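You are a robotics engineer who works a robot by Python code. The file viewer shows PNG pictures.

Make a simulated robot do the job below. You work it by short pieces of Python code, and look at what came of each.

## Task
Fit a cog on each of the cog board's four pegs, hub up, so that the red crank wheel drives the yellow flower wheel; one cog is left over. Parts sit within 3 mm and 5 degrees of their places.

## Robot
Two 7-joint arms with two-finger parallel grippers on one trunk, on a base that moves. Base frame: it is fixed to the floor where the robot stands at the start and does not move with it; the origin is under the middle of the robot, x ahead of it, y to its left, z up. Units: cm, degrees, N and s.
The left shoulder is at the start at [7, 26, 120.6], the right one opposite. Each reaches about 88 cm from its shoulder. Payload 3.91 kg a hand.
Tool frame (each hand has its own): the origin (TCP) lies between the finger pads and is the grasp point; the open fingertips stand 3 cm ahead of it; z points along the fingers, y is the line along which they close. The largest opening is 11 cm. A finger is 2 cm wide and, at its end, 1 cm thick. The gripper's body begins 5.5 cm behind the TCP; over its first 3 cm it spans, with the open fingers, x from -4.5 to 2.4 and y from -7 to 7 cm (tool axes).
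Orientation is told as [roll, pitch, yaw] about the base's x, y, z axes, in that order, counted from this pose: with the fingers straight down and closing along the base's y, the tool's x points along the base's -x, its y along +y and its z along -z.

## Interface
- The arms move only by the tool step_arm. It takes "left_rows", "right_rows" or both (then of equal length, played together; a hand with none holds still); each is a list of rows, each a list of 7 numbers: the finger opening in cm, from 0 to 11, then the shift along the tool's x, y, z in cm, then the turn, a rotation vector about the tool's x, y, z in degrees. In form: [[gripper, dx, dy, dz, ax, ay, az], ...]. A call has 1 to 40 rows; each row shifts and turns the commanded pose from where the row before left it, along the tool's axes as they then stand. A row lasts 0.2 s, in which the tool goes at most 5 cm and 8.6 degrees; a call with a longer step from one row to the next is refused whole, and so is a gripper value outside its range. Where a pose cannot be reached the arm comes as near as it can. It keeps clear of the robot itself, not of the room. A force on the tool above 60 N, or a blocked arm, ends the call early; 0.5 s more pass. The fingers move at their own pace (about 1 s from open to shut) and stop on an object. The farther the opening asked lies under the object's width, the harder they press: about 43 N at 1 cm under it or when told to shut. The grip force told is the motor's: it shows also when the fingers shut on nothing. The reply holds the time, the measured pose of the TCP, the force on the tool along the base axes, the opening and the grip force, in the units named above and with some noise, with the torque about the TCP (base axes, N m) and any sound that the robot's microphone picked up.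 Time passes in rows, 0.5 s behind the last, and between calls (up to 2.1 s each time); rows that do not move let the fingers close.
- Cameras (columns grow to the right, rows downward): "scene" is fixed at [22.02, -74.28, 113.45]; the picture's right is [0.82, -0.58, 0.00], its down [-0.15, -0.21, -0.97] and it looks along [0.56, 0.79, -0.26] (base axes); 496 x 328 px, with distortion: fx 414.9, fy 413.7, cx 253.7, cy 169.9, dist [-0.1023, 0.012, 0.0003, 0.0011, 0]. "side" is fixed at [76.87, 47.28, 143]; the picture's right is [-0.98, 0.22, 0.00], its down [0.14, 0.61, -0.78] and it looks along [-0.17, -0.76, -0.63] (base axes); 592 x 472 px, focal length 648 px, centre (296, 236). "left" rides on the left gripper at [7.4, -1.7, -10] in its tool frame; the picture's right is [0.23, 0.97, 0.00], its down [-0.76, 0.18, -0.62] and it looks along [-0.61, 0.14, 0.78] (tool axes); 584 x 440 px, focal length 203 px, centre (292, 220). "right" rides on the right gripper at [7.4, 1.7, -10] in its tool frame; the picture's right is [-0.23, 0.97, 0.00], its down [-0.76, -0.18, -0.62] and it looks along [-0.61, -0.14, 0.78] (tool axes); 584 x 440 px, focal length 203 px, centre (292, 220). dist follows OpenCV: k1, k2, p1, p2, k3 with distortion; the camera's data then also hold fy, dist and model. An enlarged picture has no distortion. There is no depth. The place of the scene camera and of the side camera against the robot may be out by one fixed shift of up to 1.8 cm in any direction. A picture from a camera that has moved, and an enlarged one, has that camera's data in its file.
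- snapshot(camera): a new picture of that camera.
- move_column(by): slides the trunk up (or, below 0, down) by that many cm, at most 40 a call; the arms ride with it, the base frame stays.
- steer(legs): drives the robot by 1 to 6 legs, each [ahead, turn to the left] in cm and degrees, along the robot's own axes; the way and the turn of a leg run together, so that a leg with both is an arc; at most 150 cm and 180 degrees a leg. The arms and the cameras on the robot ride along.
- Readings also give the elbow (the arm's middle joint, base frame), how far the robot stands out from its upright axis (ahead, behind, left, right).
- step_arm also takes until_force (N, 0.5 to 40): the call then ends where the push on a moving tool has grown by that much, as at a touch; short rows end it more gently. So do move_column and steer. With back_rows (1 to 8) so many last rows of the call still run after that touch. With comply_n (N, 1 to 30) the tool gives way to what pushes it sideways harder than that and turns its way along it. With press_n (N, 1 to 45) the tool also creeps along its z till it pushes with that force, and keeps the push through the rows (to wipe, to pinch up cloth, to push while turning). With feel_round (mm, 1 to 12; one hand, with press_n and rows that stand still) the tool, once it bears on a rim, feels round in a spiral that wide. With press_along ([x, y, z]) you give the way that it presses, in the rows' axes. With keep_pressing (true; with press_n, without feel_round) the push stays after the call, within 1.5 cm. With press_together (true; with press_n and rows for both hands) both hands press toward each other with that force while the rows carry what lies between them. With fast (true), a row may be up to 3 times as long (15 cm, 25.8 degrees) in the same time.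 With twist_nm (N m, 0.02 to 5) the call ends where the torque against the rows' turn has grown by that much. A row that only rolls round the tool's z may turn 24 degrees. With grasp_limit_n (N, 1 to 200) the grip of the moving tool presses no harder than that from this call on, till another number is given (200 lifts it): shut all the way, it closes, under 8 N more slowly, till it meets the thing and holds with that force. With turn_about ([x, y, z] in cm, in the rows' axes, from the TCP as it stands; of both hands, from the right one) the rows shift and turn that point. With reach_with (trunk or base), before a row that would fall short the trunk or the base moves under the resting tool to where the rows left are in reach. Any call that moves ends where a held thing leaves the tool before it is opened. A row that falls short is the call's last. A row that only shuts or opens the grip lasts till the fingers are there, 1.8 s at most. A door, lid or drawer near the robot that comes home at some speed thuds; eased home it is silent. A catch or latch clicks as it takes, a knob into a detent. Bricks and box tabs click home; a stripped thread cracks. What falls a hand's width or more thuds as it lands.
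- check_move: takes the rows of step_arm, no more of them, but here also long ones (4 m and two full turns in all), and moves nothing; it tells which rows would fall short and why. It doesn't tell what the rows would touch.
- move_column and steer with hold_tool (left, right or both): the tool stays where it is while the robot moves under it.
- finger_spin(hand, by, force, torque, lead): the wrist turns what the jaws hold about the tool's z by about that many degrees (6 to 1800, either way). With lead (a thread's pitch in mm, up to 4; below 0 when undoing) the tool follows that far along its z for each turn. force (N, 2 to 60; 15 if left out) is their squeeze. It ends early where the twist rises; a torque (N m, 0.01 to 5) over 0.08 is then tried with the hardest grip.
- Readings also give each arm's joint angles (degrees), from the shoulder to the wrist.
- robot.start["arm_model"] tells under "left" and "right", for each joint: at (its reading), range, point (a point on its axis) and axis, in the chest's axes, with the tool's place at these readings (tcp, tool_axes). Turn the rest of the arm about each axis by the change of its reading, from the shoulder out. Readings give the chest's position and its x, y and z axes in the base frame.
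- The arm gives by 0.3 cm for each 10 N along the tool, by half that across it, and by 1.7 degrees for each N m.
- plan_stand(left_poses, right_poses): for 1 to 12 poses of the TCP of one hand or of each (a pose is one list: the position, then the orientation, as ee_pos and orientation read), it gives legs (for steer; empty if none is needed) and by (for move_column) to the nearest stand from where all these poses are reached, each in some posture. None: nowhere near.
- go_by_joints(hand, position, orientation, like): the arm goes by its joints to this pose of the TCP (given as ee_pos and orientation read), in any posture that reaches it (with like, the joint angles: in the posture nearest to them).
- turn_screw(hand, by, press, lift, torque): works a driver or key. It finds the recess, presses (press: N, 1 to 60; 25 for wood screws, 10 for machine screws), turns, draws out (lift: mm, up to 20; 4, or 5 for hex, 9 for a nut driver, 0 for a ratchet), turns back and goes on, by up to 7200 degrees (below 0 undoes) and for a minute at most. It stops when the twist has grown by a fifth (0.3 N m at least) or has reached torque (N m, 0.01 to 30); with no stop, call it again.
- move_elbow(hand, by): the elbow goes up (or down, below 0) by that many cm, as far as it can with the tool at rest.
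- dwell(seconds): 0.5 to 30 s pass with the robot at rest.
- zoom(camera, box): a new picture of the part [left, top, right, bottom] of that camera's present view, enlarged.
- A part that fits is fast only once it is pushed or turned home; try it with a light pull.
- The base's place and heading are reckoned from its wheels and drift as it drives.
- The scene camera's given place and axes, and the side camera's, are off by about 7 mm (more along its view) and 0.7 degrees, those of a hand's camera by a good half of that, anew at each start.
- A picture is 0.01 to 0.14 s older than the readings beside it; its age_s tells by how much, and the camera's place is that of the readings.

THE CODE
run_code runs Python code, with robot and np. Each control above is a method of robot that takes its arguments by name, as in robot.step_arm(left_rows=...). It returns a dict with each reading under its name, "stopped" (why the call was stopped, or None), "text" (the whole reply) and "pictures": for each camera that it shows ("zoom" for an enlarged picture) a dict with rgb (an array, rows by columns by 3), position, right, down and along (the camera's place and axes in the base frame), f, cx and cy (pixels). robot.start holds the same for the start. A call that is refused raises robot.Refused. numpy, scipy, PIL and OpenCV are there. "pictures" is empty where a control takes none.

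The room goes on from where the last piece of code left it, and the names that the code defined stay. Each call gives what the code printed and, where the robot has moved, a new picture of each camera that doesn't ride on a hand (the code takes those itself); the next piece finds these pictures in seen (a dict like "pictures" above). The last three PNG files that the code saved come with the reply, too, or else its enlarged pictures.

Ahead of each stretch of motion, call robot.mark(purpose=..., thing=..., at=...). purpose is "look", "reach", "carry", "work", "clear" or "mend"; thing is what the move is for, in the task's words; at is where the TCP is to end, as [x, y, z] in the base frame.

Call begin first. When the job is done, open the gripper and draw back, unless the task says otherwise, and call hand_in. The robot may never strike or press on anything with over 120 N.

Request:
begin()

```text
The code runs in /workdir/runs/start0.
clock: 0.0
left_ee_pos: [57.63, 13.15, 104.04]
left_orientation: [0.1, 0.1, 0.1]
left_force: [-0.8, -0.4, 0.4]
left_wrist_torque: [0.0, 0.02, 0.03]
left_opening: 11.0
left_gripper_force: 0.0
left_joint angles: [108.3, 13.5, -103.6, 81.4, -83.6, 19.1, 156.9]
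left_elbow: [43.13, 32.03, 131.7]
right_ee_pos: [44.14, -28.37, 108.32]
right_orientation: [0.0, 0.0, 0.0]
right_force: [0.1, 0.8, 0.2]
right_wrist_torque: [0.06, 0.0, 0.03]
right_opening: 11.0
right_gripper_force: 0.0
right_joint angles: [121.5, 42.7, -104.6, 123.1, -83.6, 23.0, 168.7]
right_elbow: [33.03, -49.62, 135.36]
trunk travel left (down, up): [-71.6, 22.4]
robot x, y, heading: [0.23, -0.27, -0.0]
stands out: [62.7, 28.4, 39.3, 56.8]
chest position: [0.1, -0.03, 120.71]
chest axes: [[1.0, 0.0, -0.0002], [0.0, 1.0, 0.0001], [0.0002, -0.0001, 1.0]]
at 0 s; pictures: scene, side
```

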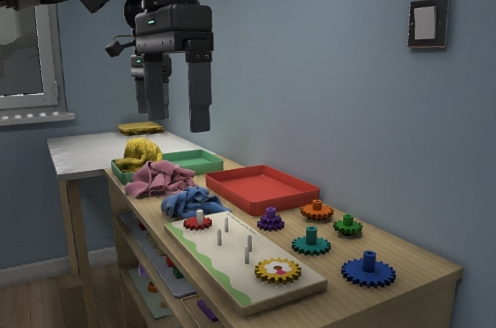

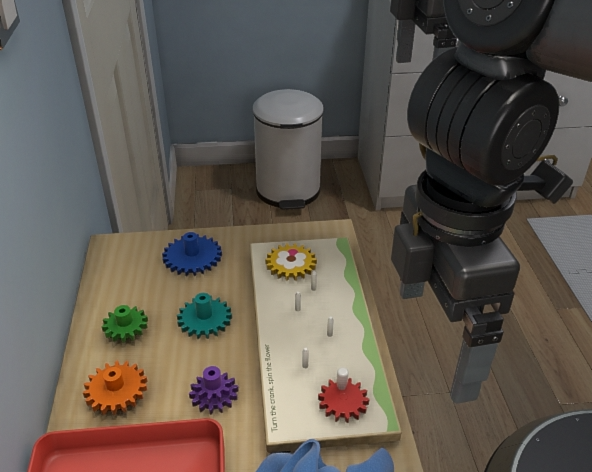

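```python
import numpy as np, cv2
from PIL import Image
print(robot.start.keys())
for k,v in robot.start['pictures'].items():
    print(k,{a:b for a,b in v.items() if a!='rgb'})
print(robot.start['arm_model'])
def save(p,name):
    Image.fromarray(p['rgb'] if isinstance(p,dict) else p).save(name)
def zoom(cam,box,name=None):
    r=robot.zoom(camera=cam,box=box); p=r['pictures']['zoom']
    if name: save(p,name)
    return p
z1=zoom('side',[235,225,415,455],'z1.png')
z2=zoom('side',[70,220,250,430],'z2.png')
z3=zoom('scene',[160,185,410,320],'z3.png')
for z in (z1,z2,z3): print(z['rgb'].shape,{a:b for a,b in z.items() if a!='rgb'})
```

```text
dict_keys(['stopped', 'text', 'clock', 'left_ee_pos', 'left_orientation', 'left_force', 'left_wrist_torque', 'left_opening', 'left_gripper_force', 'left_joint angles', 'left_elbow', 'right_ee_pos', 'right_orientation', 'right_force', 'right_wrist_torque', 'right_opening', 'right_gripper_force', 'right_joint angles', 'right_elbow', 'trunk travel left (down, up)', 'robot x, y, heading', 'stands out', 'chest position', 'chest axes', 'pictures', 'arm_model'])
scene {'position': array([ 22.02, -74.28, 113.45]), 'right': array([ 0.8162, -0.5778,  0.    ]), 'down': array([-0.1514, -0.2138, -0.9651]), 'along': array([ 0.5576,  0.7877, -0.262 ]), 'f': 414.9, 'cx': 253.7, 'cy': 169.9, 'fy': 413.7, 'dist': array([-0.1023,  0.012 ,  0.0003,  0.0011,  0.    ]), 'model': 'radial', 'age_s': 0.031}
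right {'position': array([ 36.9 , -26.5 , 118.21]), 'right': array([ 0.2277,  0.9737, -0.0018]), 'down': array([ 0.7618, -0.177 ,  0.6231]), 'along': array([ 0.6064, -0.1433, -0.7822]), 'f': 203.0, 'cx': 292.0, 'cy': 220.0, 'age_s': 0.03}
left {'position': array([ 50.28,  11.51, 113.98]), 'right': array([-2.276e-01,  9.737e-01, -9.000e-04]), 'down': array([0.7627, 0.1788, 0.6216]), 'along': array([ 0.6054,  0.1408, -0.7833]), 'f': 203.0, 'cx': 292.0, 'cy': 220.0, 'age_s': 0.049}
side {'position': array([ 76.87,  47.28, 143.  ]), 'right': array([-0.9754,  0.2206,  0.    ]), 'down': array([ 0.1382,  0.6109, -0.7796]), 'along': array([-0.172 , -0.7604, -0.6263]), 'f': 648.4, 'cx': 296.0, 'cy': 236.0, 'age_s': 0.026}
{'left': {'at': [108.34, 13.48, -103.62, 81.4, -83.65, 19.05, 156.85], 'range': [[-66.0, 170.0], [-23.0, 147.0], [-147.0, 147.0], [2.0, 144.0], [-84.0, 84.0], [-115.0, 115.0], [-172.0, 172.0]], 'point': [[6.98, 18.79, 0.01], [6.98, 26.03, 0.01], [17.45, 28.67, 3.48], [42.8, 31.92, 11.12], [55.33, 12.19, 9.7], [57.65, 13.18, 2.37], [57.65, 13.18, -3.13]], 'axis': [[0.0, -1.0, 0.0001], [-0.3148, 0.0001, 0.9491], [-0.923, -0.2331, -0.3062], [0.2539, 0.2288, -0.9398], [-0.8694, -0.3717, -0.3254], [-0.3931, 0.9195, 0.0], [0.001, 0.0005, 1.0]], 'slides': [False, False, False, False, False, False, False], 'tcp': [57.63, 13.17, -16.63], 'tool_axes': [[-1.0, 0.0, 0.001], [0.0, 1.0, -0.0005], [-0.001, -0.0005, -1.0]]}, 'right': {'at': [121.48, 42.71, -104.59, 123.08, -83.65, 23.04, 168.71], 'range': [[-66.0, 170.0], [-23.0, 147.0], [-147.0, 147.0], [2.0, 144.0], [-84.0, 84.0], [-115.0, 115.0], [-172.0, 172.0]], 'point': [[6.98, -18.77, 0.01], [6.98, -26.0, 0.01], [14.09, -33.7, 4.37], [32.83, -49.46, 14.93], [41.13, -27.6, 13.78], [44.11, -28.2, 6.64], [44.11, -28.2, 1.14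]], 'axis': [[0.0, -1.0, 0.0001], [0.5224, -0.0001, -0.8527], [0.6266, -0.6782, 0.3839], [-0.3599, 0.1851, 0.9145], [0.9024, -0.1801, 0.3916], [0.1959, 0.9806, -0.0004], [0.0001, -0.0005, -1.0]], 'slides': [False, False, False, False, False, False, False], 'tcp': [44.11, -28.21, -12.36], 'tool_axes': [[-1.0, 0.0002, -0.0001], [0.0002, 1.0, -0.0005], [0.0001, -0.0005, -1.0]]}}
(472, 592, 3) {'position': array([ 76.87,  47.28, 143.  ]), 'right': array([-0.9754,  0.2206,  0.    ]), 'down': array([ 0.1382,  0.6109, -0.7796]), 'along': array([-0.172 , -0.7604, -0.6263]), 'f': 1330.6, 'cx': 236.5, 'cy': 22.6, 'age_s': 0.026}
(472, 592, 3) {'position': array([ 76.87,  47.28, 143.  ]), 'right': array([-0.9754,  0.2206,  0.    ]), 'down': array([ 0.1382,  0.6109, -0.7796]), 'along': array([-0.172 , -0.7604, -0.6263]), 'f': 1457.4, 'cx': 601.7, 'cy': 36.0, 'age_s': 0.026}
(324, 496, 3) {'position': array([ 22.02, -74.28, 113.45]), 'right': array([ 0.8162, -0.5778,  0.    ]), 'down': array([-0.1514, -0.2138, -0.9651]), 'along': array([ 0.5576,  0.7877, -0.262 ]), 'f': 803.0, 'cx': 185.0, 'cy': -2.4, 'age_s': 0.031}
at 0 s; pictures: z1.png, z2.png, z3.png
```

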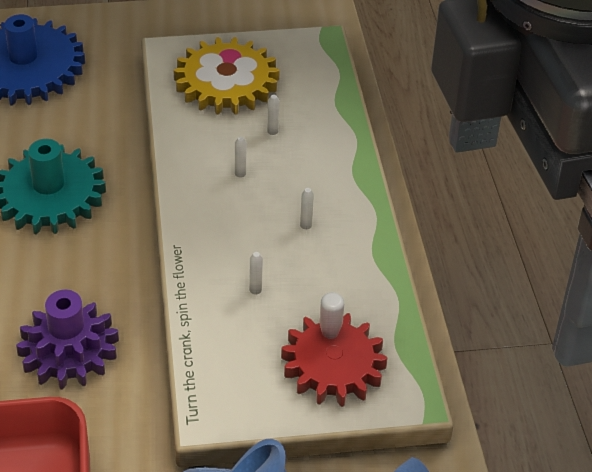

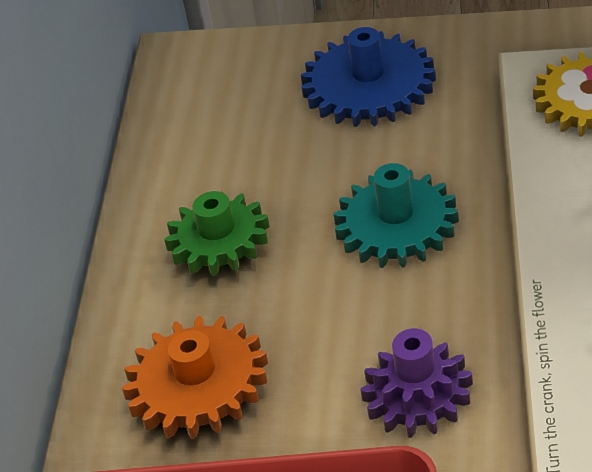

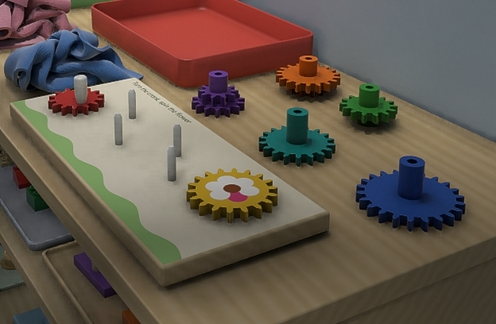

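```python
def zbox(cam,c,w):
    W,H={'scene':(496,328),'side':(592,472),'left':(584,440),'right':(584,440)}[cam]
    h=w*H/W
    return zoom(cam,[c[0]-w/2,c[1]-h/2,c[0]+w/2,c[1]+h/2])
def tile(ps,cols,name):
    ims=[p['rgb'] if isinstance(p,dict) else p for p in ps]
    h=max(i.shape[0] for i in ims); w=max(i.shape[1] for i in ims)
    rows=(len(ims)+cols-1)//cols
    T=np.zeros((rows*h,cols*w,3),np.uint8)
    for k,i in enumerate(ims):
        T[(k//cols)*h:(k//cols)*h+i.shape[0],(k%cols)*w:(k%cols)*w+i.shape[1]]=i
    save(T,name)
sc={n:zbox('scene',c,82) for n,c in dict(purple=(270,220),orange=(317,211),green=(347,227),teal=(311,241),blue=(368,268),yellow=(277,268),red=(199,221),pegs=(235,240)).items()}
sd={n:zbox('side',c,98) for n,c in dict(purple=(214,390),orange=(115,388),green=(125,323),teal=(204,314),blue=(192,253),yellow=(291,262),red=(344,396),pegs=(315,305)).items()}
tile([sc[n] for n in ['purple','orange','green','teal','blue','red']],2,'a.png')
tile([sd[n] for n in ['purple','orange','green','teal']],2,'b.png')
tile([sd[n] for n in ['blue','yellow','red']]+[sc['yellow']],2,'c.png')
```

```text
at 0 s; pictures: a.png, b.png, c.png
```

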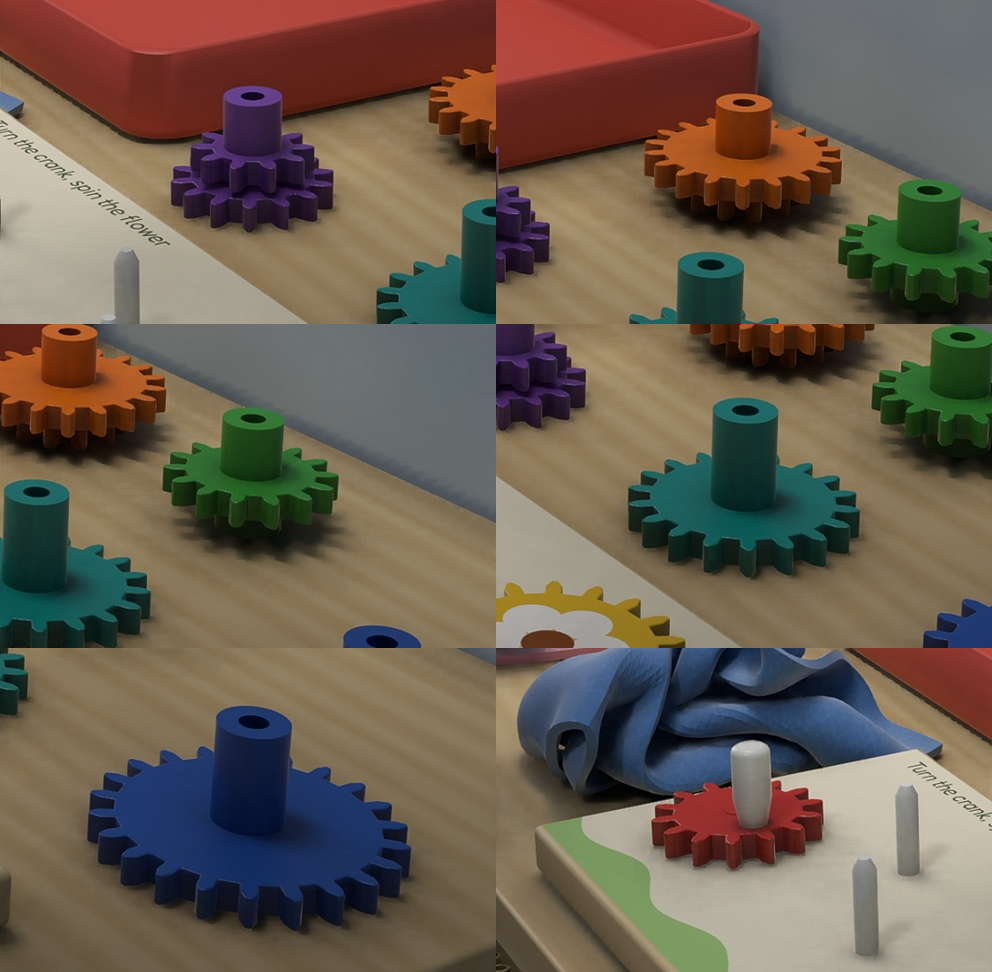

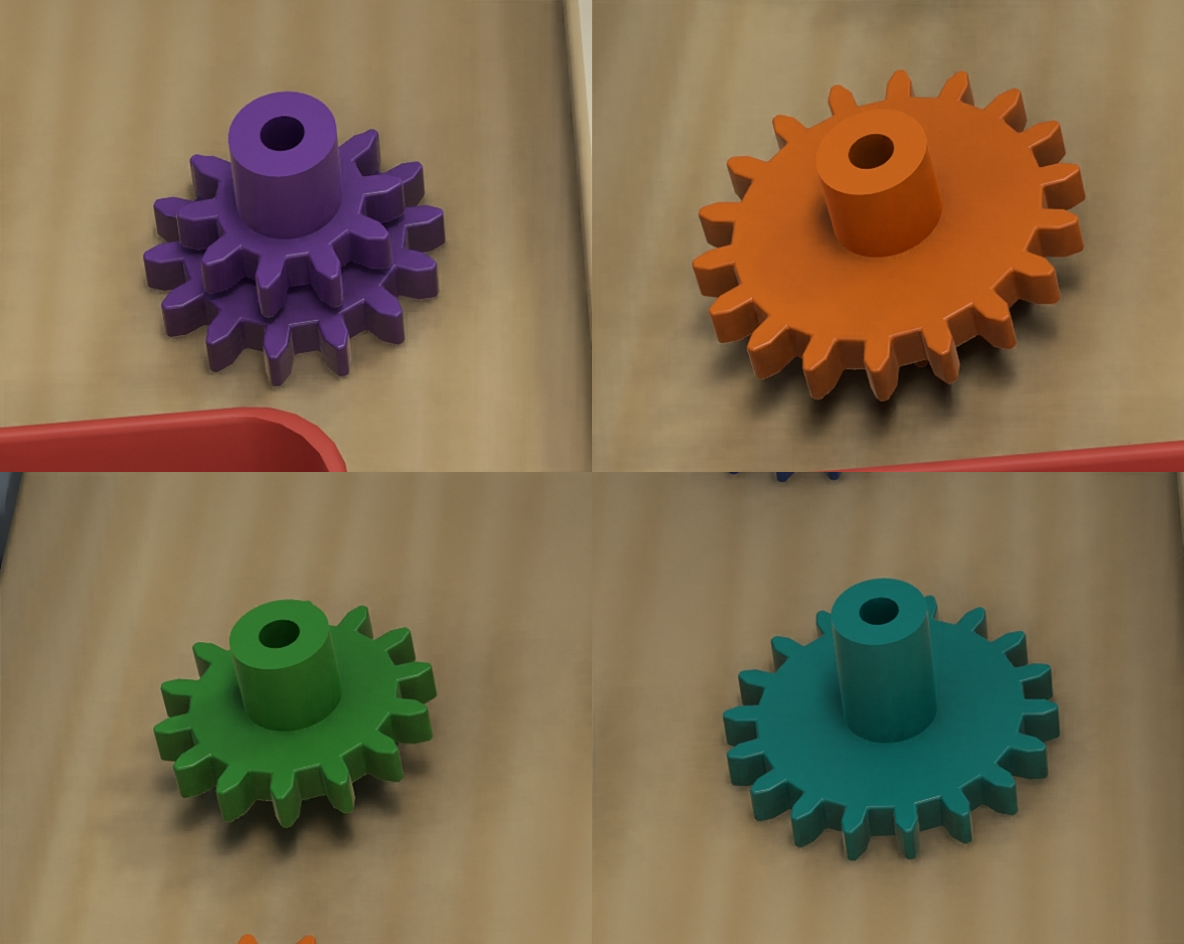

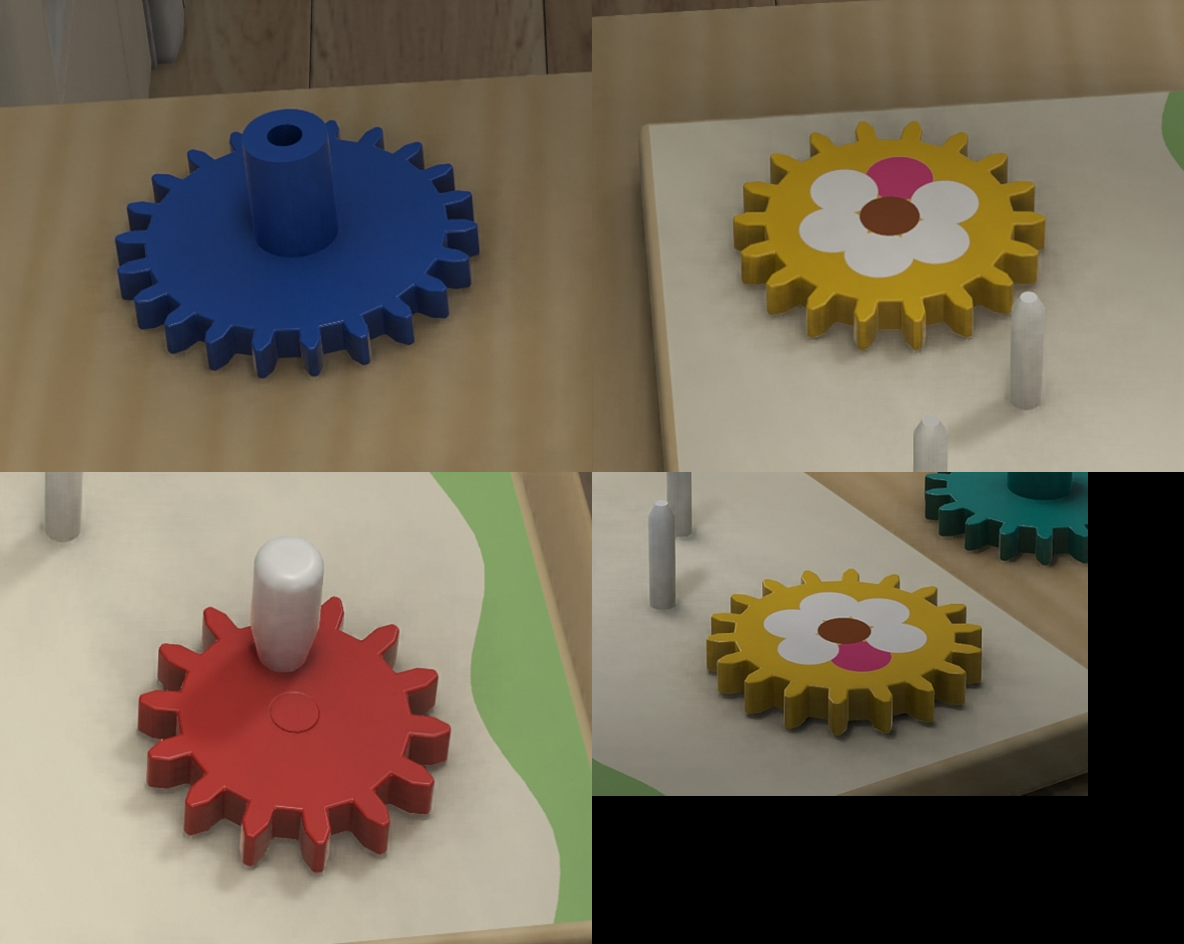

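```python
def snap(cam):
    return robot.snapshot(camera=cam)['pictures'][cam]
L0=snap('left');R0=snap('right')
tile([L0,R0],2,'a.png')
```

```text
at 0 s; pictures: a.png
```

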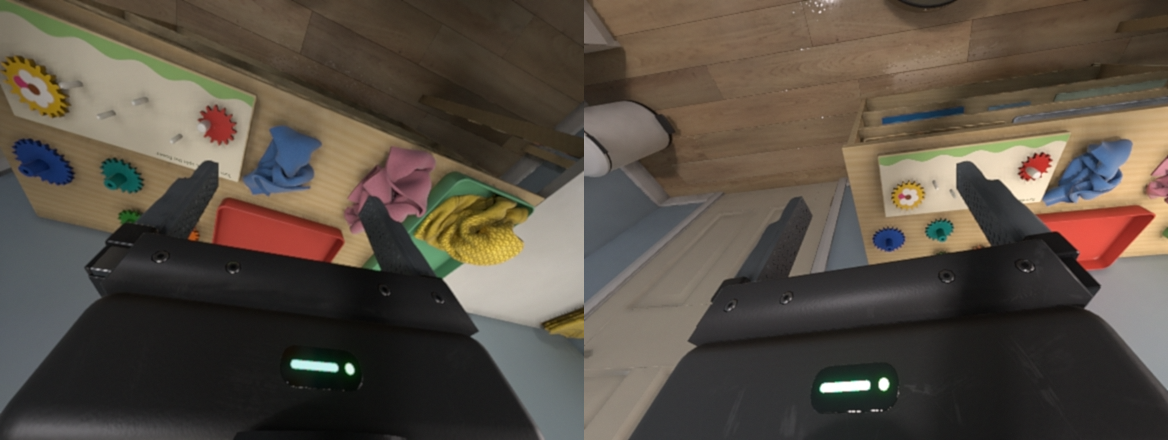

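```python
lz={n:zbox('left',c,100) for n,c in dict(yellow=(51,88),pegs=(125,108),red=(200,128),blue=(52,160),teal=(125,190)).items()}
rz={n:zbox('right',c,100) for n,c in dict(yellow=(335,190),red=(450,170),blue=(330,238)).items()}
tile(list(lz.values()),2,'a.png')
tile(list(rz.values()),2,'b.png')
sd['pegs2']=zbox('side',(318,340),98)
tile([sd['pegs'],sd['pegs2'],sc['pegs']],2,'c.png')
```

```text
at 0 s; pictures: a.png, b.png, c.png
```

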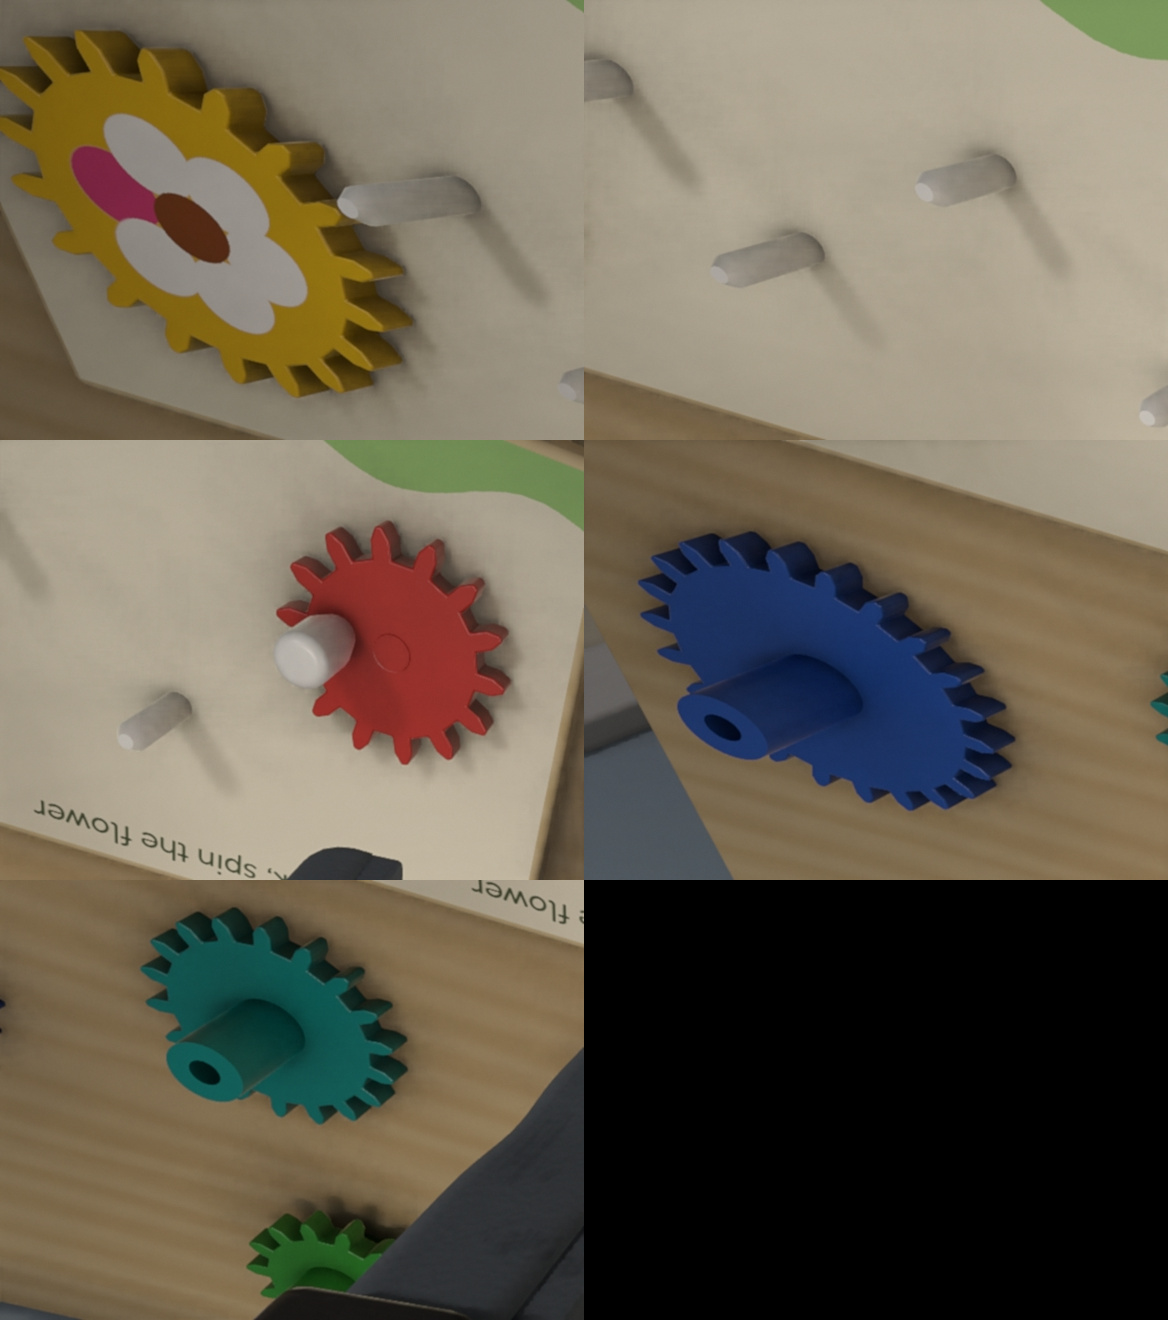

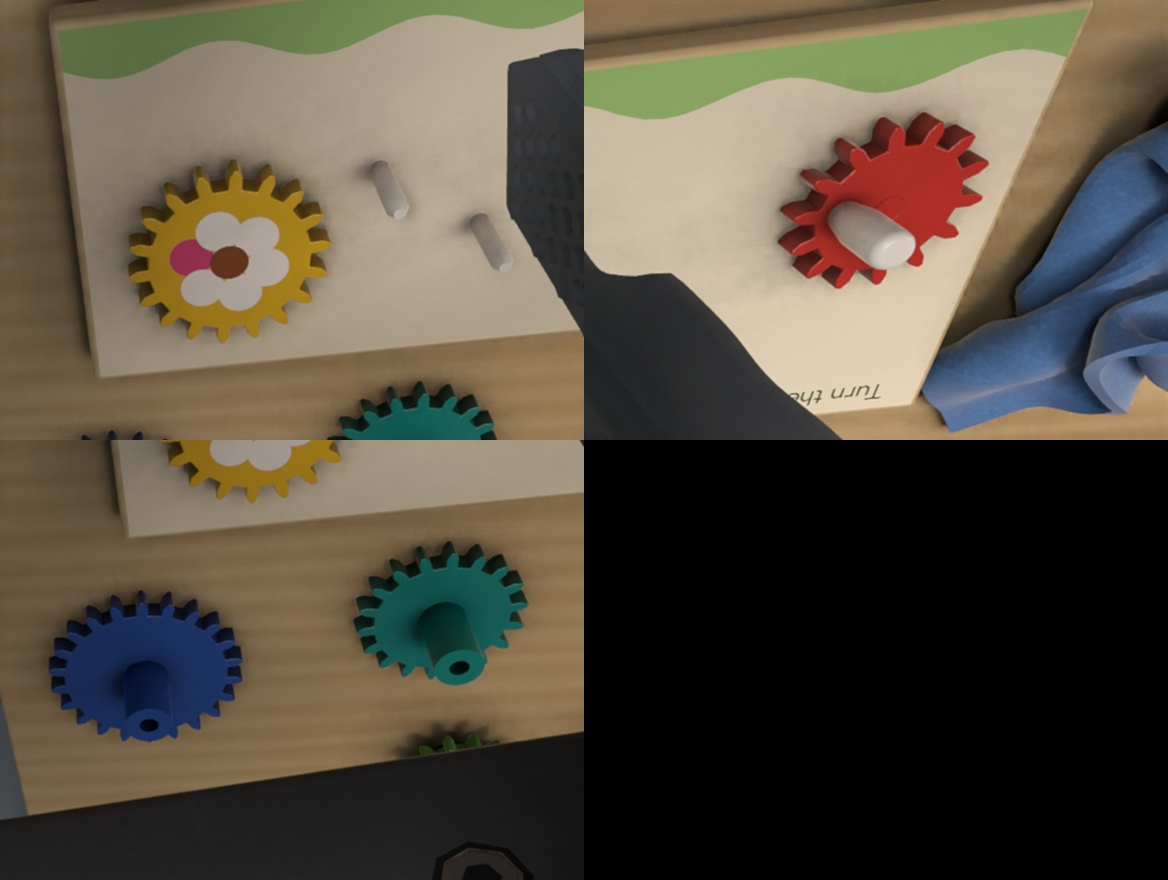

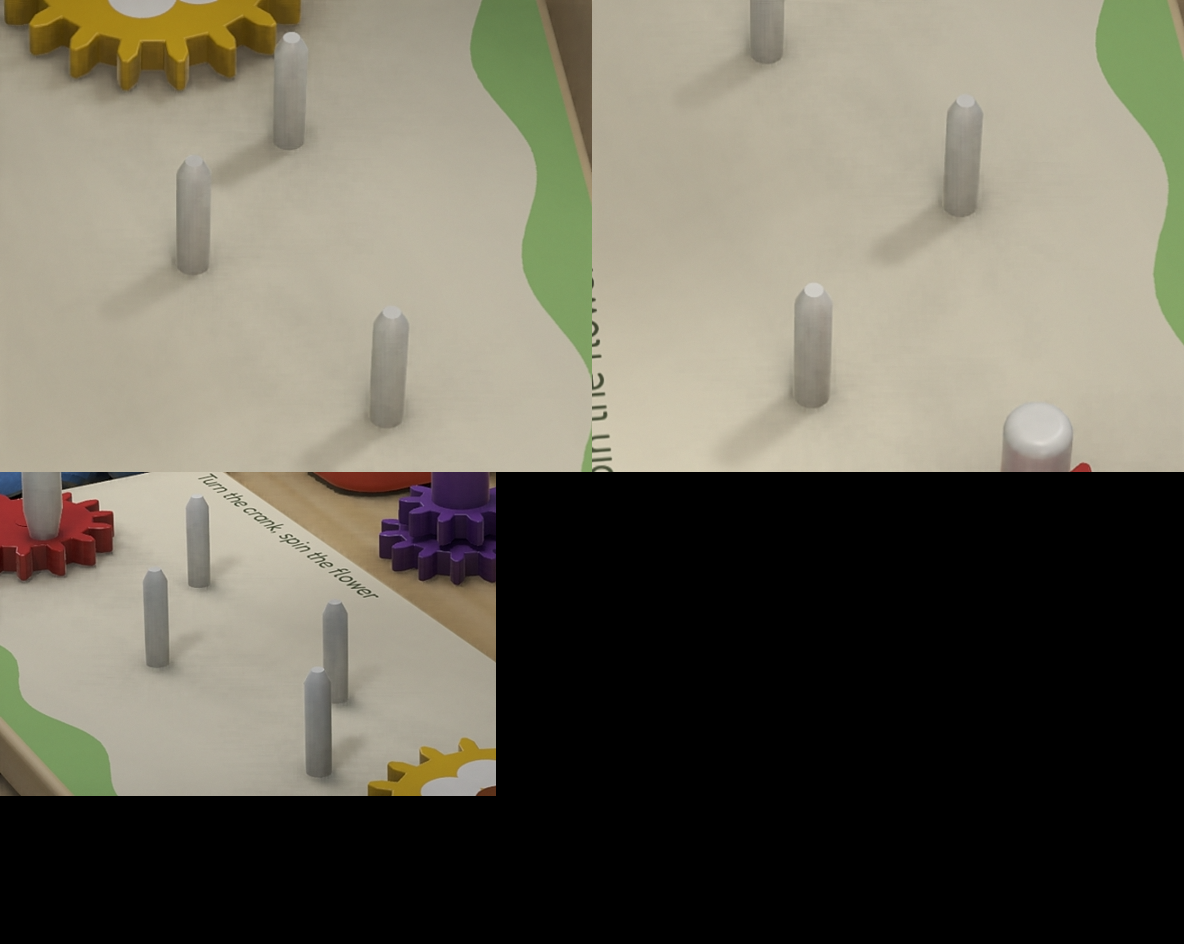

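```python
from scipy.optimize import least_squares
from scipy.spatial.transform import Rotation as Rot
def camR(p): 
    M=np.array([p['right'],p['down'],p['along']],float); U,_,V=np.linalg.svd(M); return U@V
def proj0(p,X,d=np.zeros(6)):
    R=camR(p)@Rot.from_rotvec(np.radians(d[3:])).as_matrix().T
    q=(np.atleast_2d(X)-(p['position']+d[:3]))@R.T
    return np.c_[p['cx']+p['f']*q[:,0]/q[:,2],p['cy']+p.get('fy',p['f'])*q[:,1]/q[:,2]]
obs=[('side',sd['pegs'],'P4',(291.5,37.5)),('side',sd['pegs'],'P3',(194,160.5)),('side',sd['pegs'],'P2',(392,313)),
('side',sd['pegs2'],'P2',(373.5,101.5)),('side',sd['pegs2'],'P1',(221.5,290)),('side',sd['yellow'],'Y',(297.5,215.5)),('side',sd['red'],'R',(294.5,240)),
('side',sd['purple'],'purple',(282,133)),('side',sd['orange'],'orange',(279,151.5)),('side',sd['green'],'green',(279,161.5)),('side',sd['teal'],'teal',(287,138.5)),('side',sd['blue'],'blue',(284.5,135)),
('scene',sc['purple'],'purple',(252.5,96)),('scene',sc['orange'],'orange',(248,102.5)),('scene',sc['green'],'green',(253,94.5)),('scene',sc['teal'],'teal',(248.5,86)),('scene',sc['blue'],'blue',(253.5,74)),('scene',sc['yellow'],'Y',(252,158.5)),
('scene',sc['pegs'],'P1',(197,25)),('scene',sc['pegs'],'P2',(154.5,98.5)),('scene',sc['pegs'],'P3',(335,129.5)),('scene',sc['pegs'],'P4',(317.5,198)),
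('left',lz['yellow'],'Y',(192,228)),('left',lz['yellow'],'P4',(347,202)),('left',lz['pegs'],'P3',(135.5,274)),('left',lz['pegs'],'P2',(340.5,192)),('left',lz['pegs'],'P1',(566,417.5)),('left',lz['red'],'R',(392,213)),('left',lz['red'],'P1',(126.5,301.5)),('left',lz['blue'],'blue',(138.5,287.5)),('left',lz['teal'],'teal',(205,192.5)),
('right',rz['yellow'],'Y',(229,262)),('right',rz['yellow'],'P4',(400.5,213)),('right',rz['yellow'],'P3',(505.5,267)),('right',rz['blue'],'blue',(149,285)),('right',rz['blue'],'teal',(459,227.5))]
names=sorted({o[2] for o in obs}); cams=['side','scene','left','right']
def res(x):
    D=x[:24].reshape(4,6); X=dict(zip(names,x[24:].reshape(-1,3))); r=[]
    for c,p,n,uv in obs: r+=list((proj0(p,X[n],D[cams.index(c)])[0]-uv)/1.0)
    for i in range(4):
        s=(1.0,0.6) if i<2 else (0.3,0.3)
        r+=list(D[i,:3]/s[0])+list(D[i,3:]/s[1])
    for grp in (['P1','P2','P3','P4'],['purple','orange','green','teal','blue'],['R','Y']):
        z=np.array([X[n][2] for n in grp]); r+=list((z-z.mean())/(0.02 if grp[0]=='P1' else 0.05))
    return np.array(r)
s=least_squares(res,np.r_[np.zeros(24),np.tile([60,-10,75],len(names))])
D=s.x[:24].reshape(4,6); X=dict(zip(names,s.x[24:].reshape(-1,3)))
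np.set_printoptions(precision=3,suppress=True,linewidth=160)
print(D); 
for n in names: print(n,X[n])
print(s.fun[:2*len(obs)].round(1))
ch=['R','P1','P2','P3','P4','Y']
for i in range(6):
    print([round(np.linalg.norm((X[ch[i]]-X[ch[j]])[:2]),2) for j in range(6)])
print({k:v for k,v in sc['pegs'].items() if k!='rgb'})
```

```text
[[ 1.083  0.776  0.165 -0.045  0.363  0.43 ]
 [ 1.177  0.821 -0.809  0.401  0.353 -0.248]
 [-0.031 -0.11   0.133 -0.33  -0.013  0.027]
 [-0.172 -0.033 -0.075  0.05  -0.011 -0.06 ]]
P1 [64.716 -5.118 81.158]
P2 [60.233 -9.749 81.154]
P3 [ 63.439 -15.323  81.166]
P4 [ 60.224 -18.991  81.154]
R [61.435  1.309 78.938]
Y [ 62.343 -25.068  78.959]
blue [ 76.89  -32.266  80.065]
green [ 87.332 -17.92   80.079]
orange [88.629 -7.068 80.085]
purple [76.673 -4.679 80.091]
teal [ 76.405 -18.138  80.08 ]
[ 1.4 -0.5 -0.1  0.4 -0.5 -0.4 -0.1 -0.1  0.1  0.8 -0.4  0.  -0.3 -0.4  0.   0.  -0.1 -0.1 -0.  -0.   0.3  0.3 -0.3 -0.   0.   0.1 -0.3  0.2 -0.   0.   0.4
  0.  -0.3 -0.3  0.4  0.1  0.1 -0.5  0.4 -0.7 -0.1  0.4 -0.7  0.5  0.  -0.7 -0.4  2.1 -0.1 -0.2  0.8 -1.  -1.4  0.3  0.6 -0.2  0.5 -0.4 -0.  -0.2 -0.2  0.1
  0.8  0.  -0.6 -0.6 -0.   0.4 -0.3 -0.   0.2  0.2]
[np.float64(0.0), np.float64(7.22), np.float64(11.12), np.float64(16.75), np.float64(20.34), np.float64(26.39)]
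[np.float64(7.22), np.float64(0.0), np.float64(6.45), np.float64(10.28), np.float64(14.58), np.float64(20.09)]
[np.float64(11.12), np.float64(6.45), np.float64(0.0), np.float64(6.43), np.float64(9.24), np.float64(15.46)]
[np.float64(16.75), np.float64(10.28), np.float64(6.43), np.float64(0.0), np.float64(4.88), np.float64(9.81)]
[np.float64(20.34), np.float64(14.58), np.float64(9.24), np.float64(4.88), np.float64(0.0), np.float64(6.44)]
[np.float64(26.39), np.float64(20.09), np.float64(15.46), np.float64(9.81), np.float64(6.44), np.float64(0.0)]
{'position': array([ 22.02, -74.28, 113.45]), 'right': array([ 0.816, -0.578,  0.   ]), 'down': array([-0.151, -0.214, -0.965]), 'along': array([ 0.558,  0.788, -0.262]), 'f': 2443.1, 'cx': 359.3, 'cy': -254.3, 'age_s': 0.031}
at 0 s; pictures: none, as the robot has not moved
```

```python
DD=dict(zip(cams,D))
def ray0(p,uv,d):
    R=camR(p)@Rot.from_rotvec(np.radians(d[3:])).as_matrix().T
    v=np.array([(uv[0]-p['cx'])/p['f'],(uv[1]-p['cy'])/p['f'],1])@R
    return p['position']+d[:3],v/np.linalg.norm(v)
def onz0(p,uv,d,z):
    o,v=ray0(p,uv,d); return o+v*(z-o[2])/v[2]
def zat(p,uv,d,xy):
    o,v=ray0(p,uv,d); t=np.dot(xy-o[:2],v[:2])/np.dot(v[:2],v[:2]); return (o+t*v)
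print('peg base',zat(sc['pegs'],(319,299.5),DD['scene'],X['P4'][:2]),zat(sd['pegs'],(386,415.5),DD['side'],X['P2'][:2]))
print('teal top',zat(sc['teal'],(248,172),DD['scene'],X['teal'][:2]))
print('green top',zat(sc['green'],(251,145),DD['scene'],X['green'][:2]))
S0=robot.start['pictures']['side']
for uv in [(92,235),(47,430),(352,220),(420,470)]: print(uv,onz0(S0,uv,DD['side'],75.9))
for uv in [(35,440),(222,421)]: print('tray',uv,onz0(S0,uv,DD['side'],79.5))
for uv in [(490,470),(500,440),(540,418)]: print('base',uv,onz0(S0,uv,DD['side'],25),onz0(S0,uv,DD['side'],35))
print('base r',onz0(R0,(340,6),DD['right'],0),onz0(R0,(340,6),DD['right'],25))
def rect0(p,d,c,z,half=5,n=500):
    g=(np.arange(n)-(n-1)/2)*2*half/n
    xx,yy=np.meshgrid(g,-g)
    P=np.c_[c[0]+xx.ravel(),c[1]+yy.ravel(),np.full(n*n,z)]
    uv=proj0(p,P,d).astype(np.float32).reshape(n,n,2)
    im=cv2.remap(p['rgb'],uv[...,0],uv[...,1],cv2.INTER_LINEAR)
    return im
ims=[]
for n,k,z,N in [('teal','teal',76.9,18),('blue','blue',76.9,22),('green','green',78.1,14),('orange','orange',78.1,18),('purple','purple',78.1,10),('purple','purple',76.9,14),('red','R',78.93,14),('yellow','Y',78.93,18),('purple','purple',80.08,3.5)]:
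    im=rect0(sd[n],DD['side'],X[k],z)
    for r in (0.2*N+0.4,0.2*N-0.5): cv2.circle(im,(250,250),int(r*50),(255,255,255),1)
    ims.append(im)
tile(ims,3,'a.png')
```

```text
peg base [ 60.24  -19.002  77.882] [60.227 -9.747 77.865]
teal top [ 76.445 -18.176  76.933]
green top [ 87.349 -17.94   78.112]
(92, 235) [ 92.683 -41.249  75.9  ]
(47, 430) [96.98  -3.623 75.9  ]
(352, 220) [ 49.283 -36.333  75.9  ]
(420, 470) [54.871 10.849 75.9  ]
tray (35, 440) [97.174  0.224 79.5  ]
tray (222, 421) [76.298  2.109 79.5  ]
base (490, 470) [ 23.598 -14.346  25.   ] [28.198 -9.065 35.   ]
base (500, 440) [ 18.471 -20.349  25.   ] [ 23.505 -14.56   35.   ]
base (540, 418) [  7.497 -23.598  25.   ] [ 13.459 -17.534  35.   ]
base r [25.045 -3.963  0.   ] [27.517 -8.739 25.   ]
at 0 s; pictures: a.png
```

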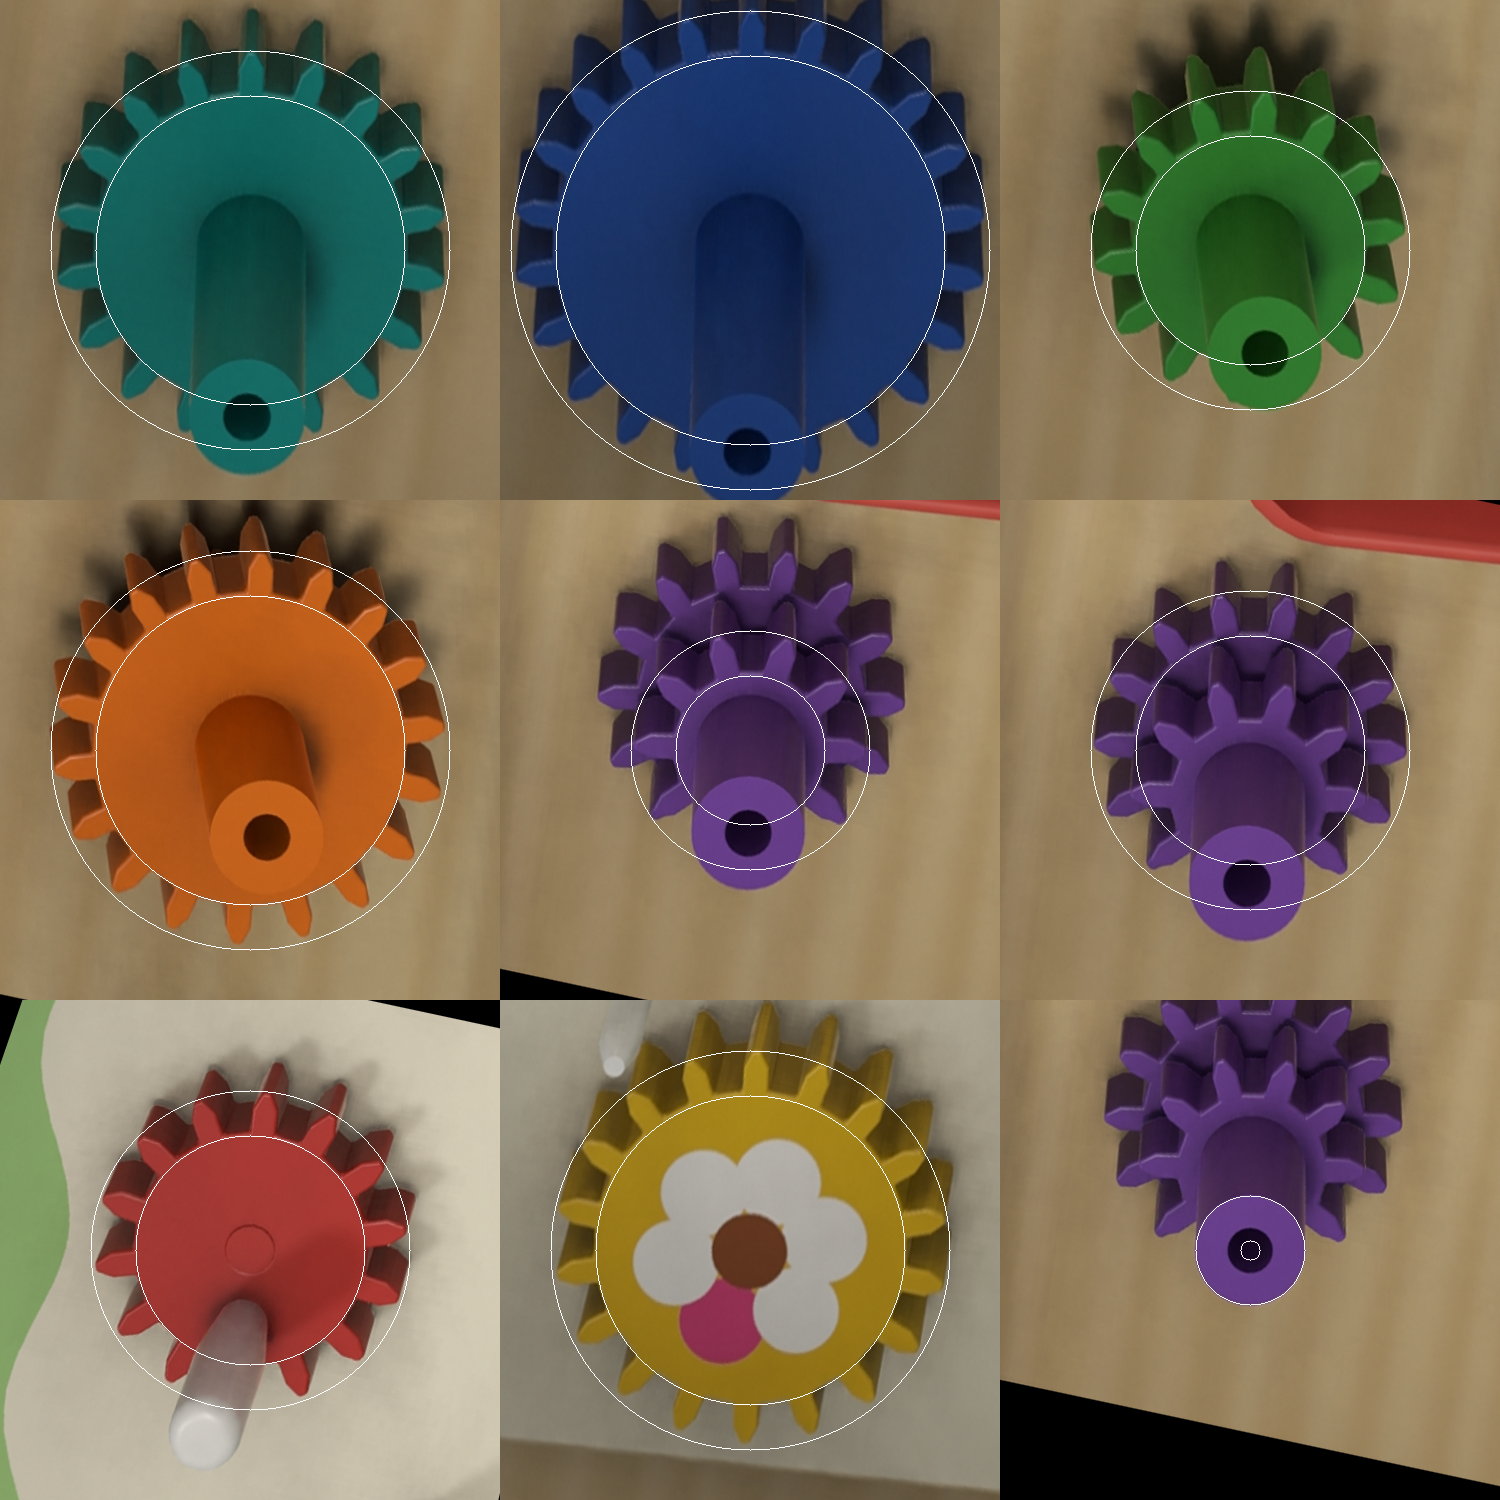

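```python
from scipy.optimize import minimize
def outline(N,ph=0):
    rp=0.2*N; pts=[]
    for k in range(N):
        a=np.radians(ph)+2*np.pi*k/N; c,s=np.cos(a),np.sin(a)
        for r,t in [(rp-0.47,-0.23),(rp+0.0,-0.23),(rp+0.33,-0.08),(rp+0.33,0.08),(rp+0.0,0.23),(rp-0.47,0.23)]:
            pts.append((r*c-t*s,r*s+t*c))
    return np.array(pts)
def circ(r,n=36):
    a=np.arange(n)*2*np.pi/n; return np.c_[r*np.cos(a),r*np.sin(a)]
SPEC=dict(blue=[(22,0,1)],teal=[(18,0,1)],green=[(14,1.2,2.2)],orange=[(10,0,1),(18,1.2,2.2)],purple=[(14,0,1),(10,1.2,2.2)],red=[(14,0,1)],yellow=[(18,0,1)])
def polar_phase(p,d,c,z,N,arc=(0,360)):
    a=np.radians(np.arange(arc[0],arc[1],0.25)); acc=0
    g=p['rgb'].astype(np.float32)
    def samp(r):
        uv=proj0(p,np.c_[c[0]+r*np.cos(a),c[1]+r*np.sin(a),np.full(len(a),z)],d).astype(np.float32)
        return cv2.remap(g,uv[None,:,0],uv[None,:,1],cv2.INTER_LINEAR)[0]
    ref=samp(0.2*N-0.65)
    for r in np.linspace(0.2*N-0.25,0.2*N+0.1,5):
        acc=acc+np.exp(-(np.linalg.norm(samp(r)-ref,axis=1)/(0.15*np.linalg.norm(ref,axis=1)))**2)
    z_=np.sum((acc-acc.mean())*np.exp(1j*N*a)); return np.degrees(np.angle(z_))/N, abs(z_)/len(a)
PH={}
for n,k,z,N in [('teal','teal',76.9,18),('blue','blue',76.9,22),('green','green',78.1,14),('orange','orange',78.1,18),('purple','purple',78.1,10),('purple','purple',76.9,14),('red','R',78.93,14),('yellow','Y',78.93,18)]:
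    PH[n,N]=polar_phase(sd[n],DD['side'],X[k],z,N)[0]
    print(n,N,polar_phase(sd[n],DD['side'],X[k],z,N),polar_phase(sc[n],DD['scene'],X[k],z,N))
def draw0(p,d,c,z0,levels,ph,scale=2,gain=1,im=None,col=(255,255,255)):
    if im is None: im=cv2.resize(np.clip(255*(p['rgb']/255.)**(1/gain),0,255).astype(np.uint8),None,fx=scale,fy=scale,interpolation=cv2.INTER_CUBIC)
    for N,zs in levels:
        o=outline(N,ph)
        for z in zs:
            uv=(proj0(p,np.c_[o+c[:2],np.full(len(o),z0+z)],d)+0.5)*scale-0.5
            cv2.polylines(im,[np.round(uv*16).astype(np.int32)],True,col,1,cv2.LINE_AA,4)
    return im
def avgz(cam,c,w,n=6):
    ps=[zbox(cam,c,w) for _ in range(n)]; p=dict(ps[0]); p['rgb']=np.mean([q['rgb'] for q in ps],0).astype(np.uint8); return p
po=avgz('scene',(325,215),82)
tile([draw0(po,DD['scene'],X['orange'],75.9,[],0,3,2.2)[150:800,200:1400],draw0(po,DD['scene'],X['orange'],75.9,[(10,[0])],PH['orange',18],3,2.2)[150:800,200:1400]],1,'a.png')
```

```text
teal 18 (np.float64(9.813414145950087), np.float64(1.0185432138676627)) (np.float64(9.916466687979629), np.float64(1.0135082243624498))
blue 22 (np.float64(7.621803411410744), np.float64(1.0435110566247798)) (np.float64(7.706958555018018), np.float64(1.0439855472709776))
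green 14 (np.float64(6.836338694546358), np.float64(1.0982171788852064)) (np.float64(6.366452342296118), np.float64(0.998507374130295))
orange 18 (np.float64(6.401323501137933), np.float64(1.3592127560099996)) (np.float64(6.415064037154198), np.float64(1.0079671643722101))
purple 10 (np.float64(-1.8137884569683411), np.float64(0.5551606182274125)) (np.float64(-1.452054789468951), np.float64(0.44493957411947915))
purple 14 (np.float64(-1.2439740146088283), np.float64(0.3798460091116611)) (np.float64(1.0855785983254065), np.float64(0.1722308998736048))
red 14 (np.float64(6.86134010908429), np.float64(1.1520278410612386)) (np.float64(6.784364914474168), np.float64(0.9335224545399216))
yellow 18 (np.float64(8.273279354987531), np.float64(1.3141861437316649)) (np.float64(8.234122889534024), np.float64(1.2843936207595283))
at 0 s; pictures: a.png
```

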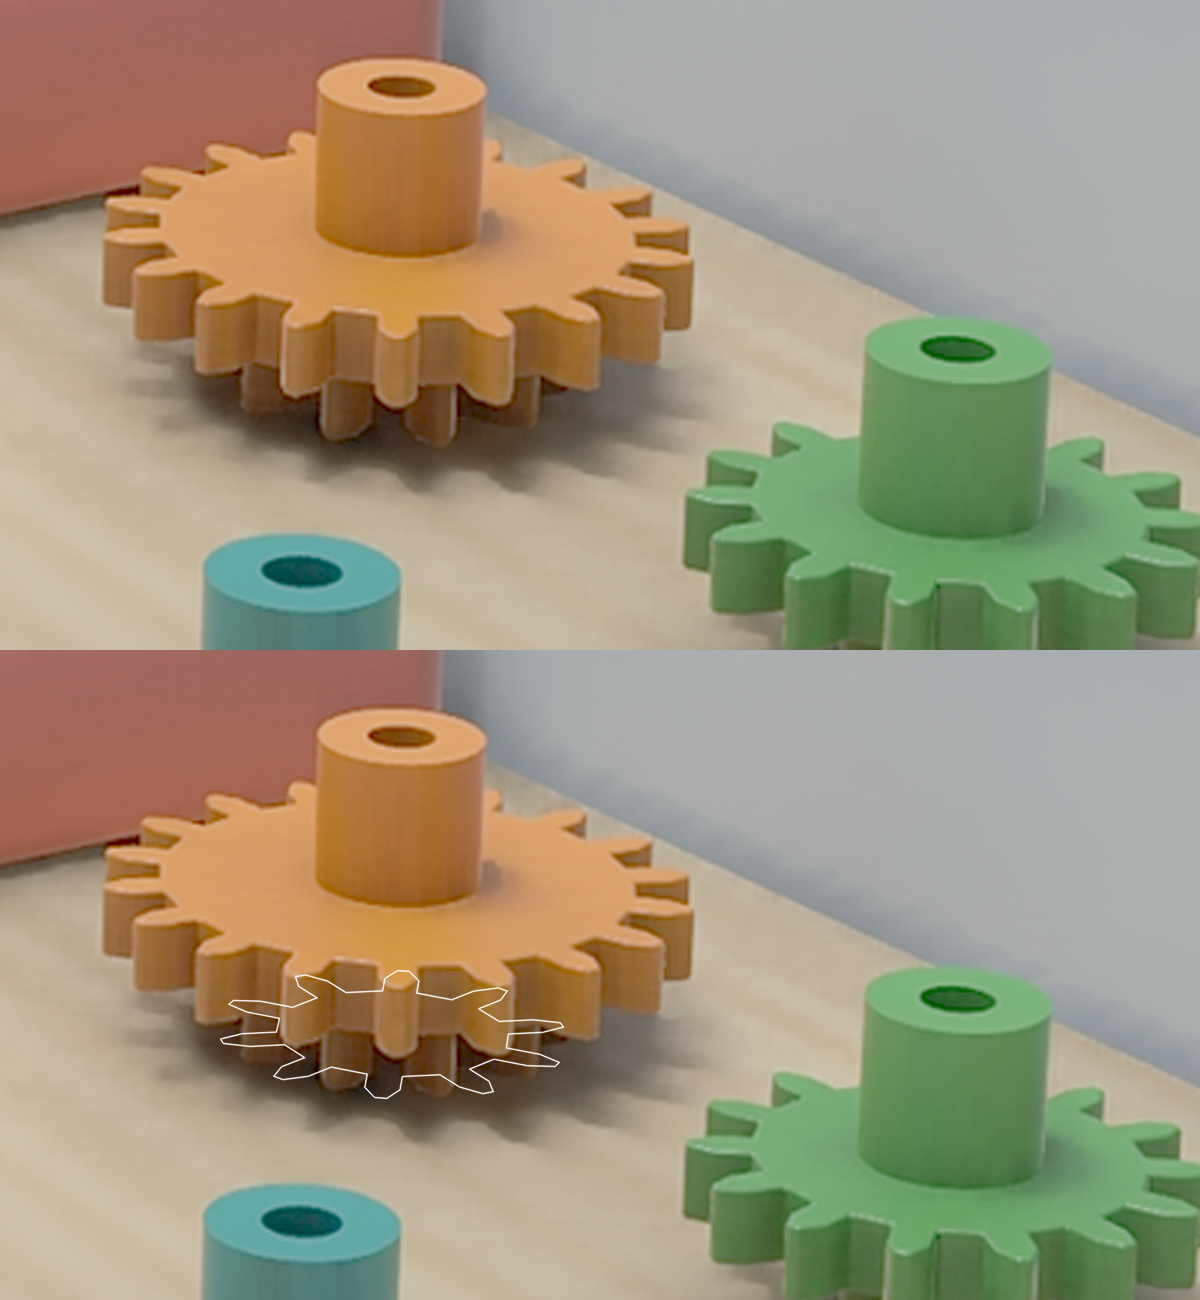

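```python
tile([draw0(po,DD['scene'],X['orange'],75.9,[(10,[0]),(18,[2.2])],26.4,3,2.2)[150:950,200:1488],draw0(sd['purple'],DD['side'],X['purple'],75.9,[(14,[1]),(10,[2.2])],-1.6,2,1.5)[150:800]],1,'a.png')
def ang(a,b): return np.degrees(np.arctan2(b[1]-a[1],b[0]-a[0]))
def mesh(cA,NA,phA,cB,NB):
    # phase of B (mod 360/NB) that meshes with A
    t=ang(cA,cB)
    return t+180+180/NB-(phA-t)*NA/NB
def wrap(a,p): return (a+p/2)%p-p/2
ph0=dict(blue=7.66,orange=26.4,green=6.7,purple=-1.6,red=6.83,yellow=8.25)
b=mesh(X['R'],14,ph0['red'],X['P1'],22); print('blue turn',wrap(b-ph0['blue'],360/22))
o=mesh(X['P1'],22,b,X['P2'],10); do=wrap(o-ph0['orange'],36)
pu=mesh(X['Y'],18,ph0['yellow'],X['P4'],14); dp=wrap(pu-ph0['purple'],360/14)
for i in range(-2,3):
    for j in range(-3,4):
        g1=mesh(X['P2'],18,ph0['orange']+do+36*i,X['P3'],14); g2=mesh(X['P4'],10,ph0['purple']+dp+360/14*j,X['P3'],14)
        e=wrap(g1-g2,360/14)
        if abs(e)<3.5: print('orange',round(do+36*i,1),'purple',round(dp+360/14*j,1),'err',round(e,2),'green',round(wrap(g1-ph0['green'],360/14),1))
poses=[list(X[n][:2])+[z,0,0,0] for n,z in [('blue',81),('orange',81),('orange',90),('green',81),('green',90),('purple',81),('P1',83),('P2',83),('P3',83),('P4',83),('P4',90)]]
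poses=[[float(v) for v in p] for p in poses]
print(robot.plan_stand(right_poses=poses)['text'])
print(robot.plan_stand(left_poses=poses)['text'])
```

```text
blue turn 7.688946725235203
orange -75.2 purple -29.3 err -0.31 green 8.7
orange -75.2 purple 47.8 err 3.36 green 8.7
orange -39.2 purple -3.6 err -2.52 green -11.9
orange -39.2 purple 73.5 err 1.16 green -11.9
orange -3.2 purple -80.8 err -1.05 green -6.7
orange -3.2 purple -3.6 err 2.62 green -6.7
orange 32.8 purple -55.1 err -3.25 green -1.6
orange 32.8 purple 22.1 err 0.42 green -1.6
orange 68.8 purple -55.1 err 1.89 green 3.5
orange 68.8 purple 47.8 err -1.78 green 3.5
legs: [[0.0, 45.0], [31.82, 0.0], [0.0, -15.0]]
by: 0.0
legs: [[0.0, -26.6], [16.77, 0.0], [0.0, -33.4]]
by: 0.0
at 0 s; pictures: scene, side, a.png
```

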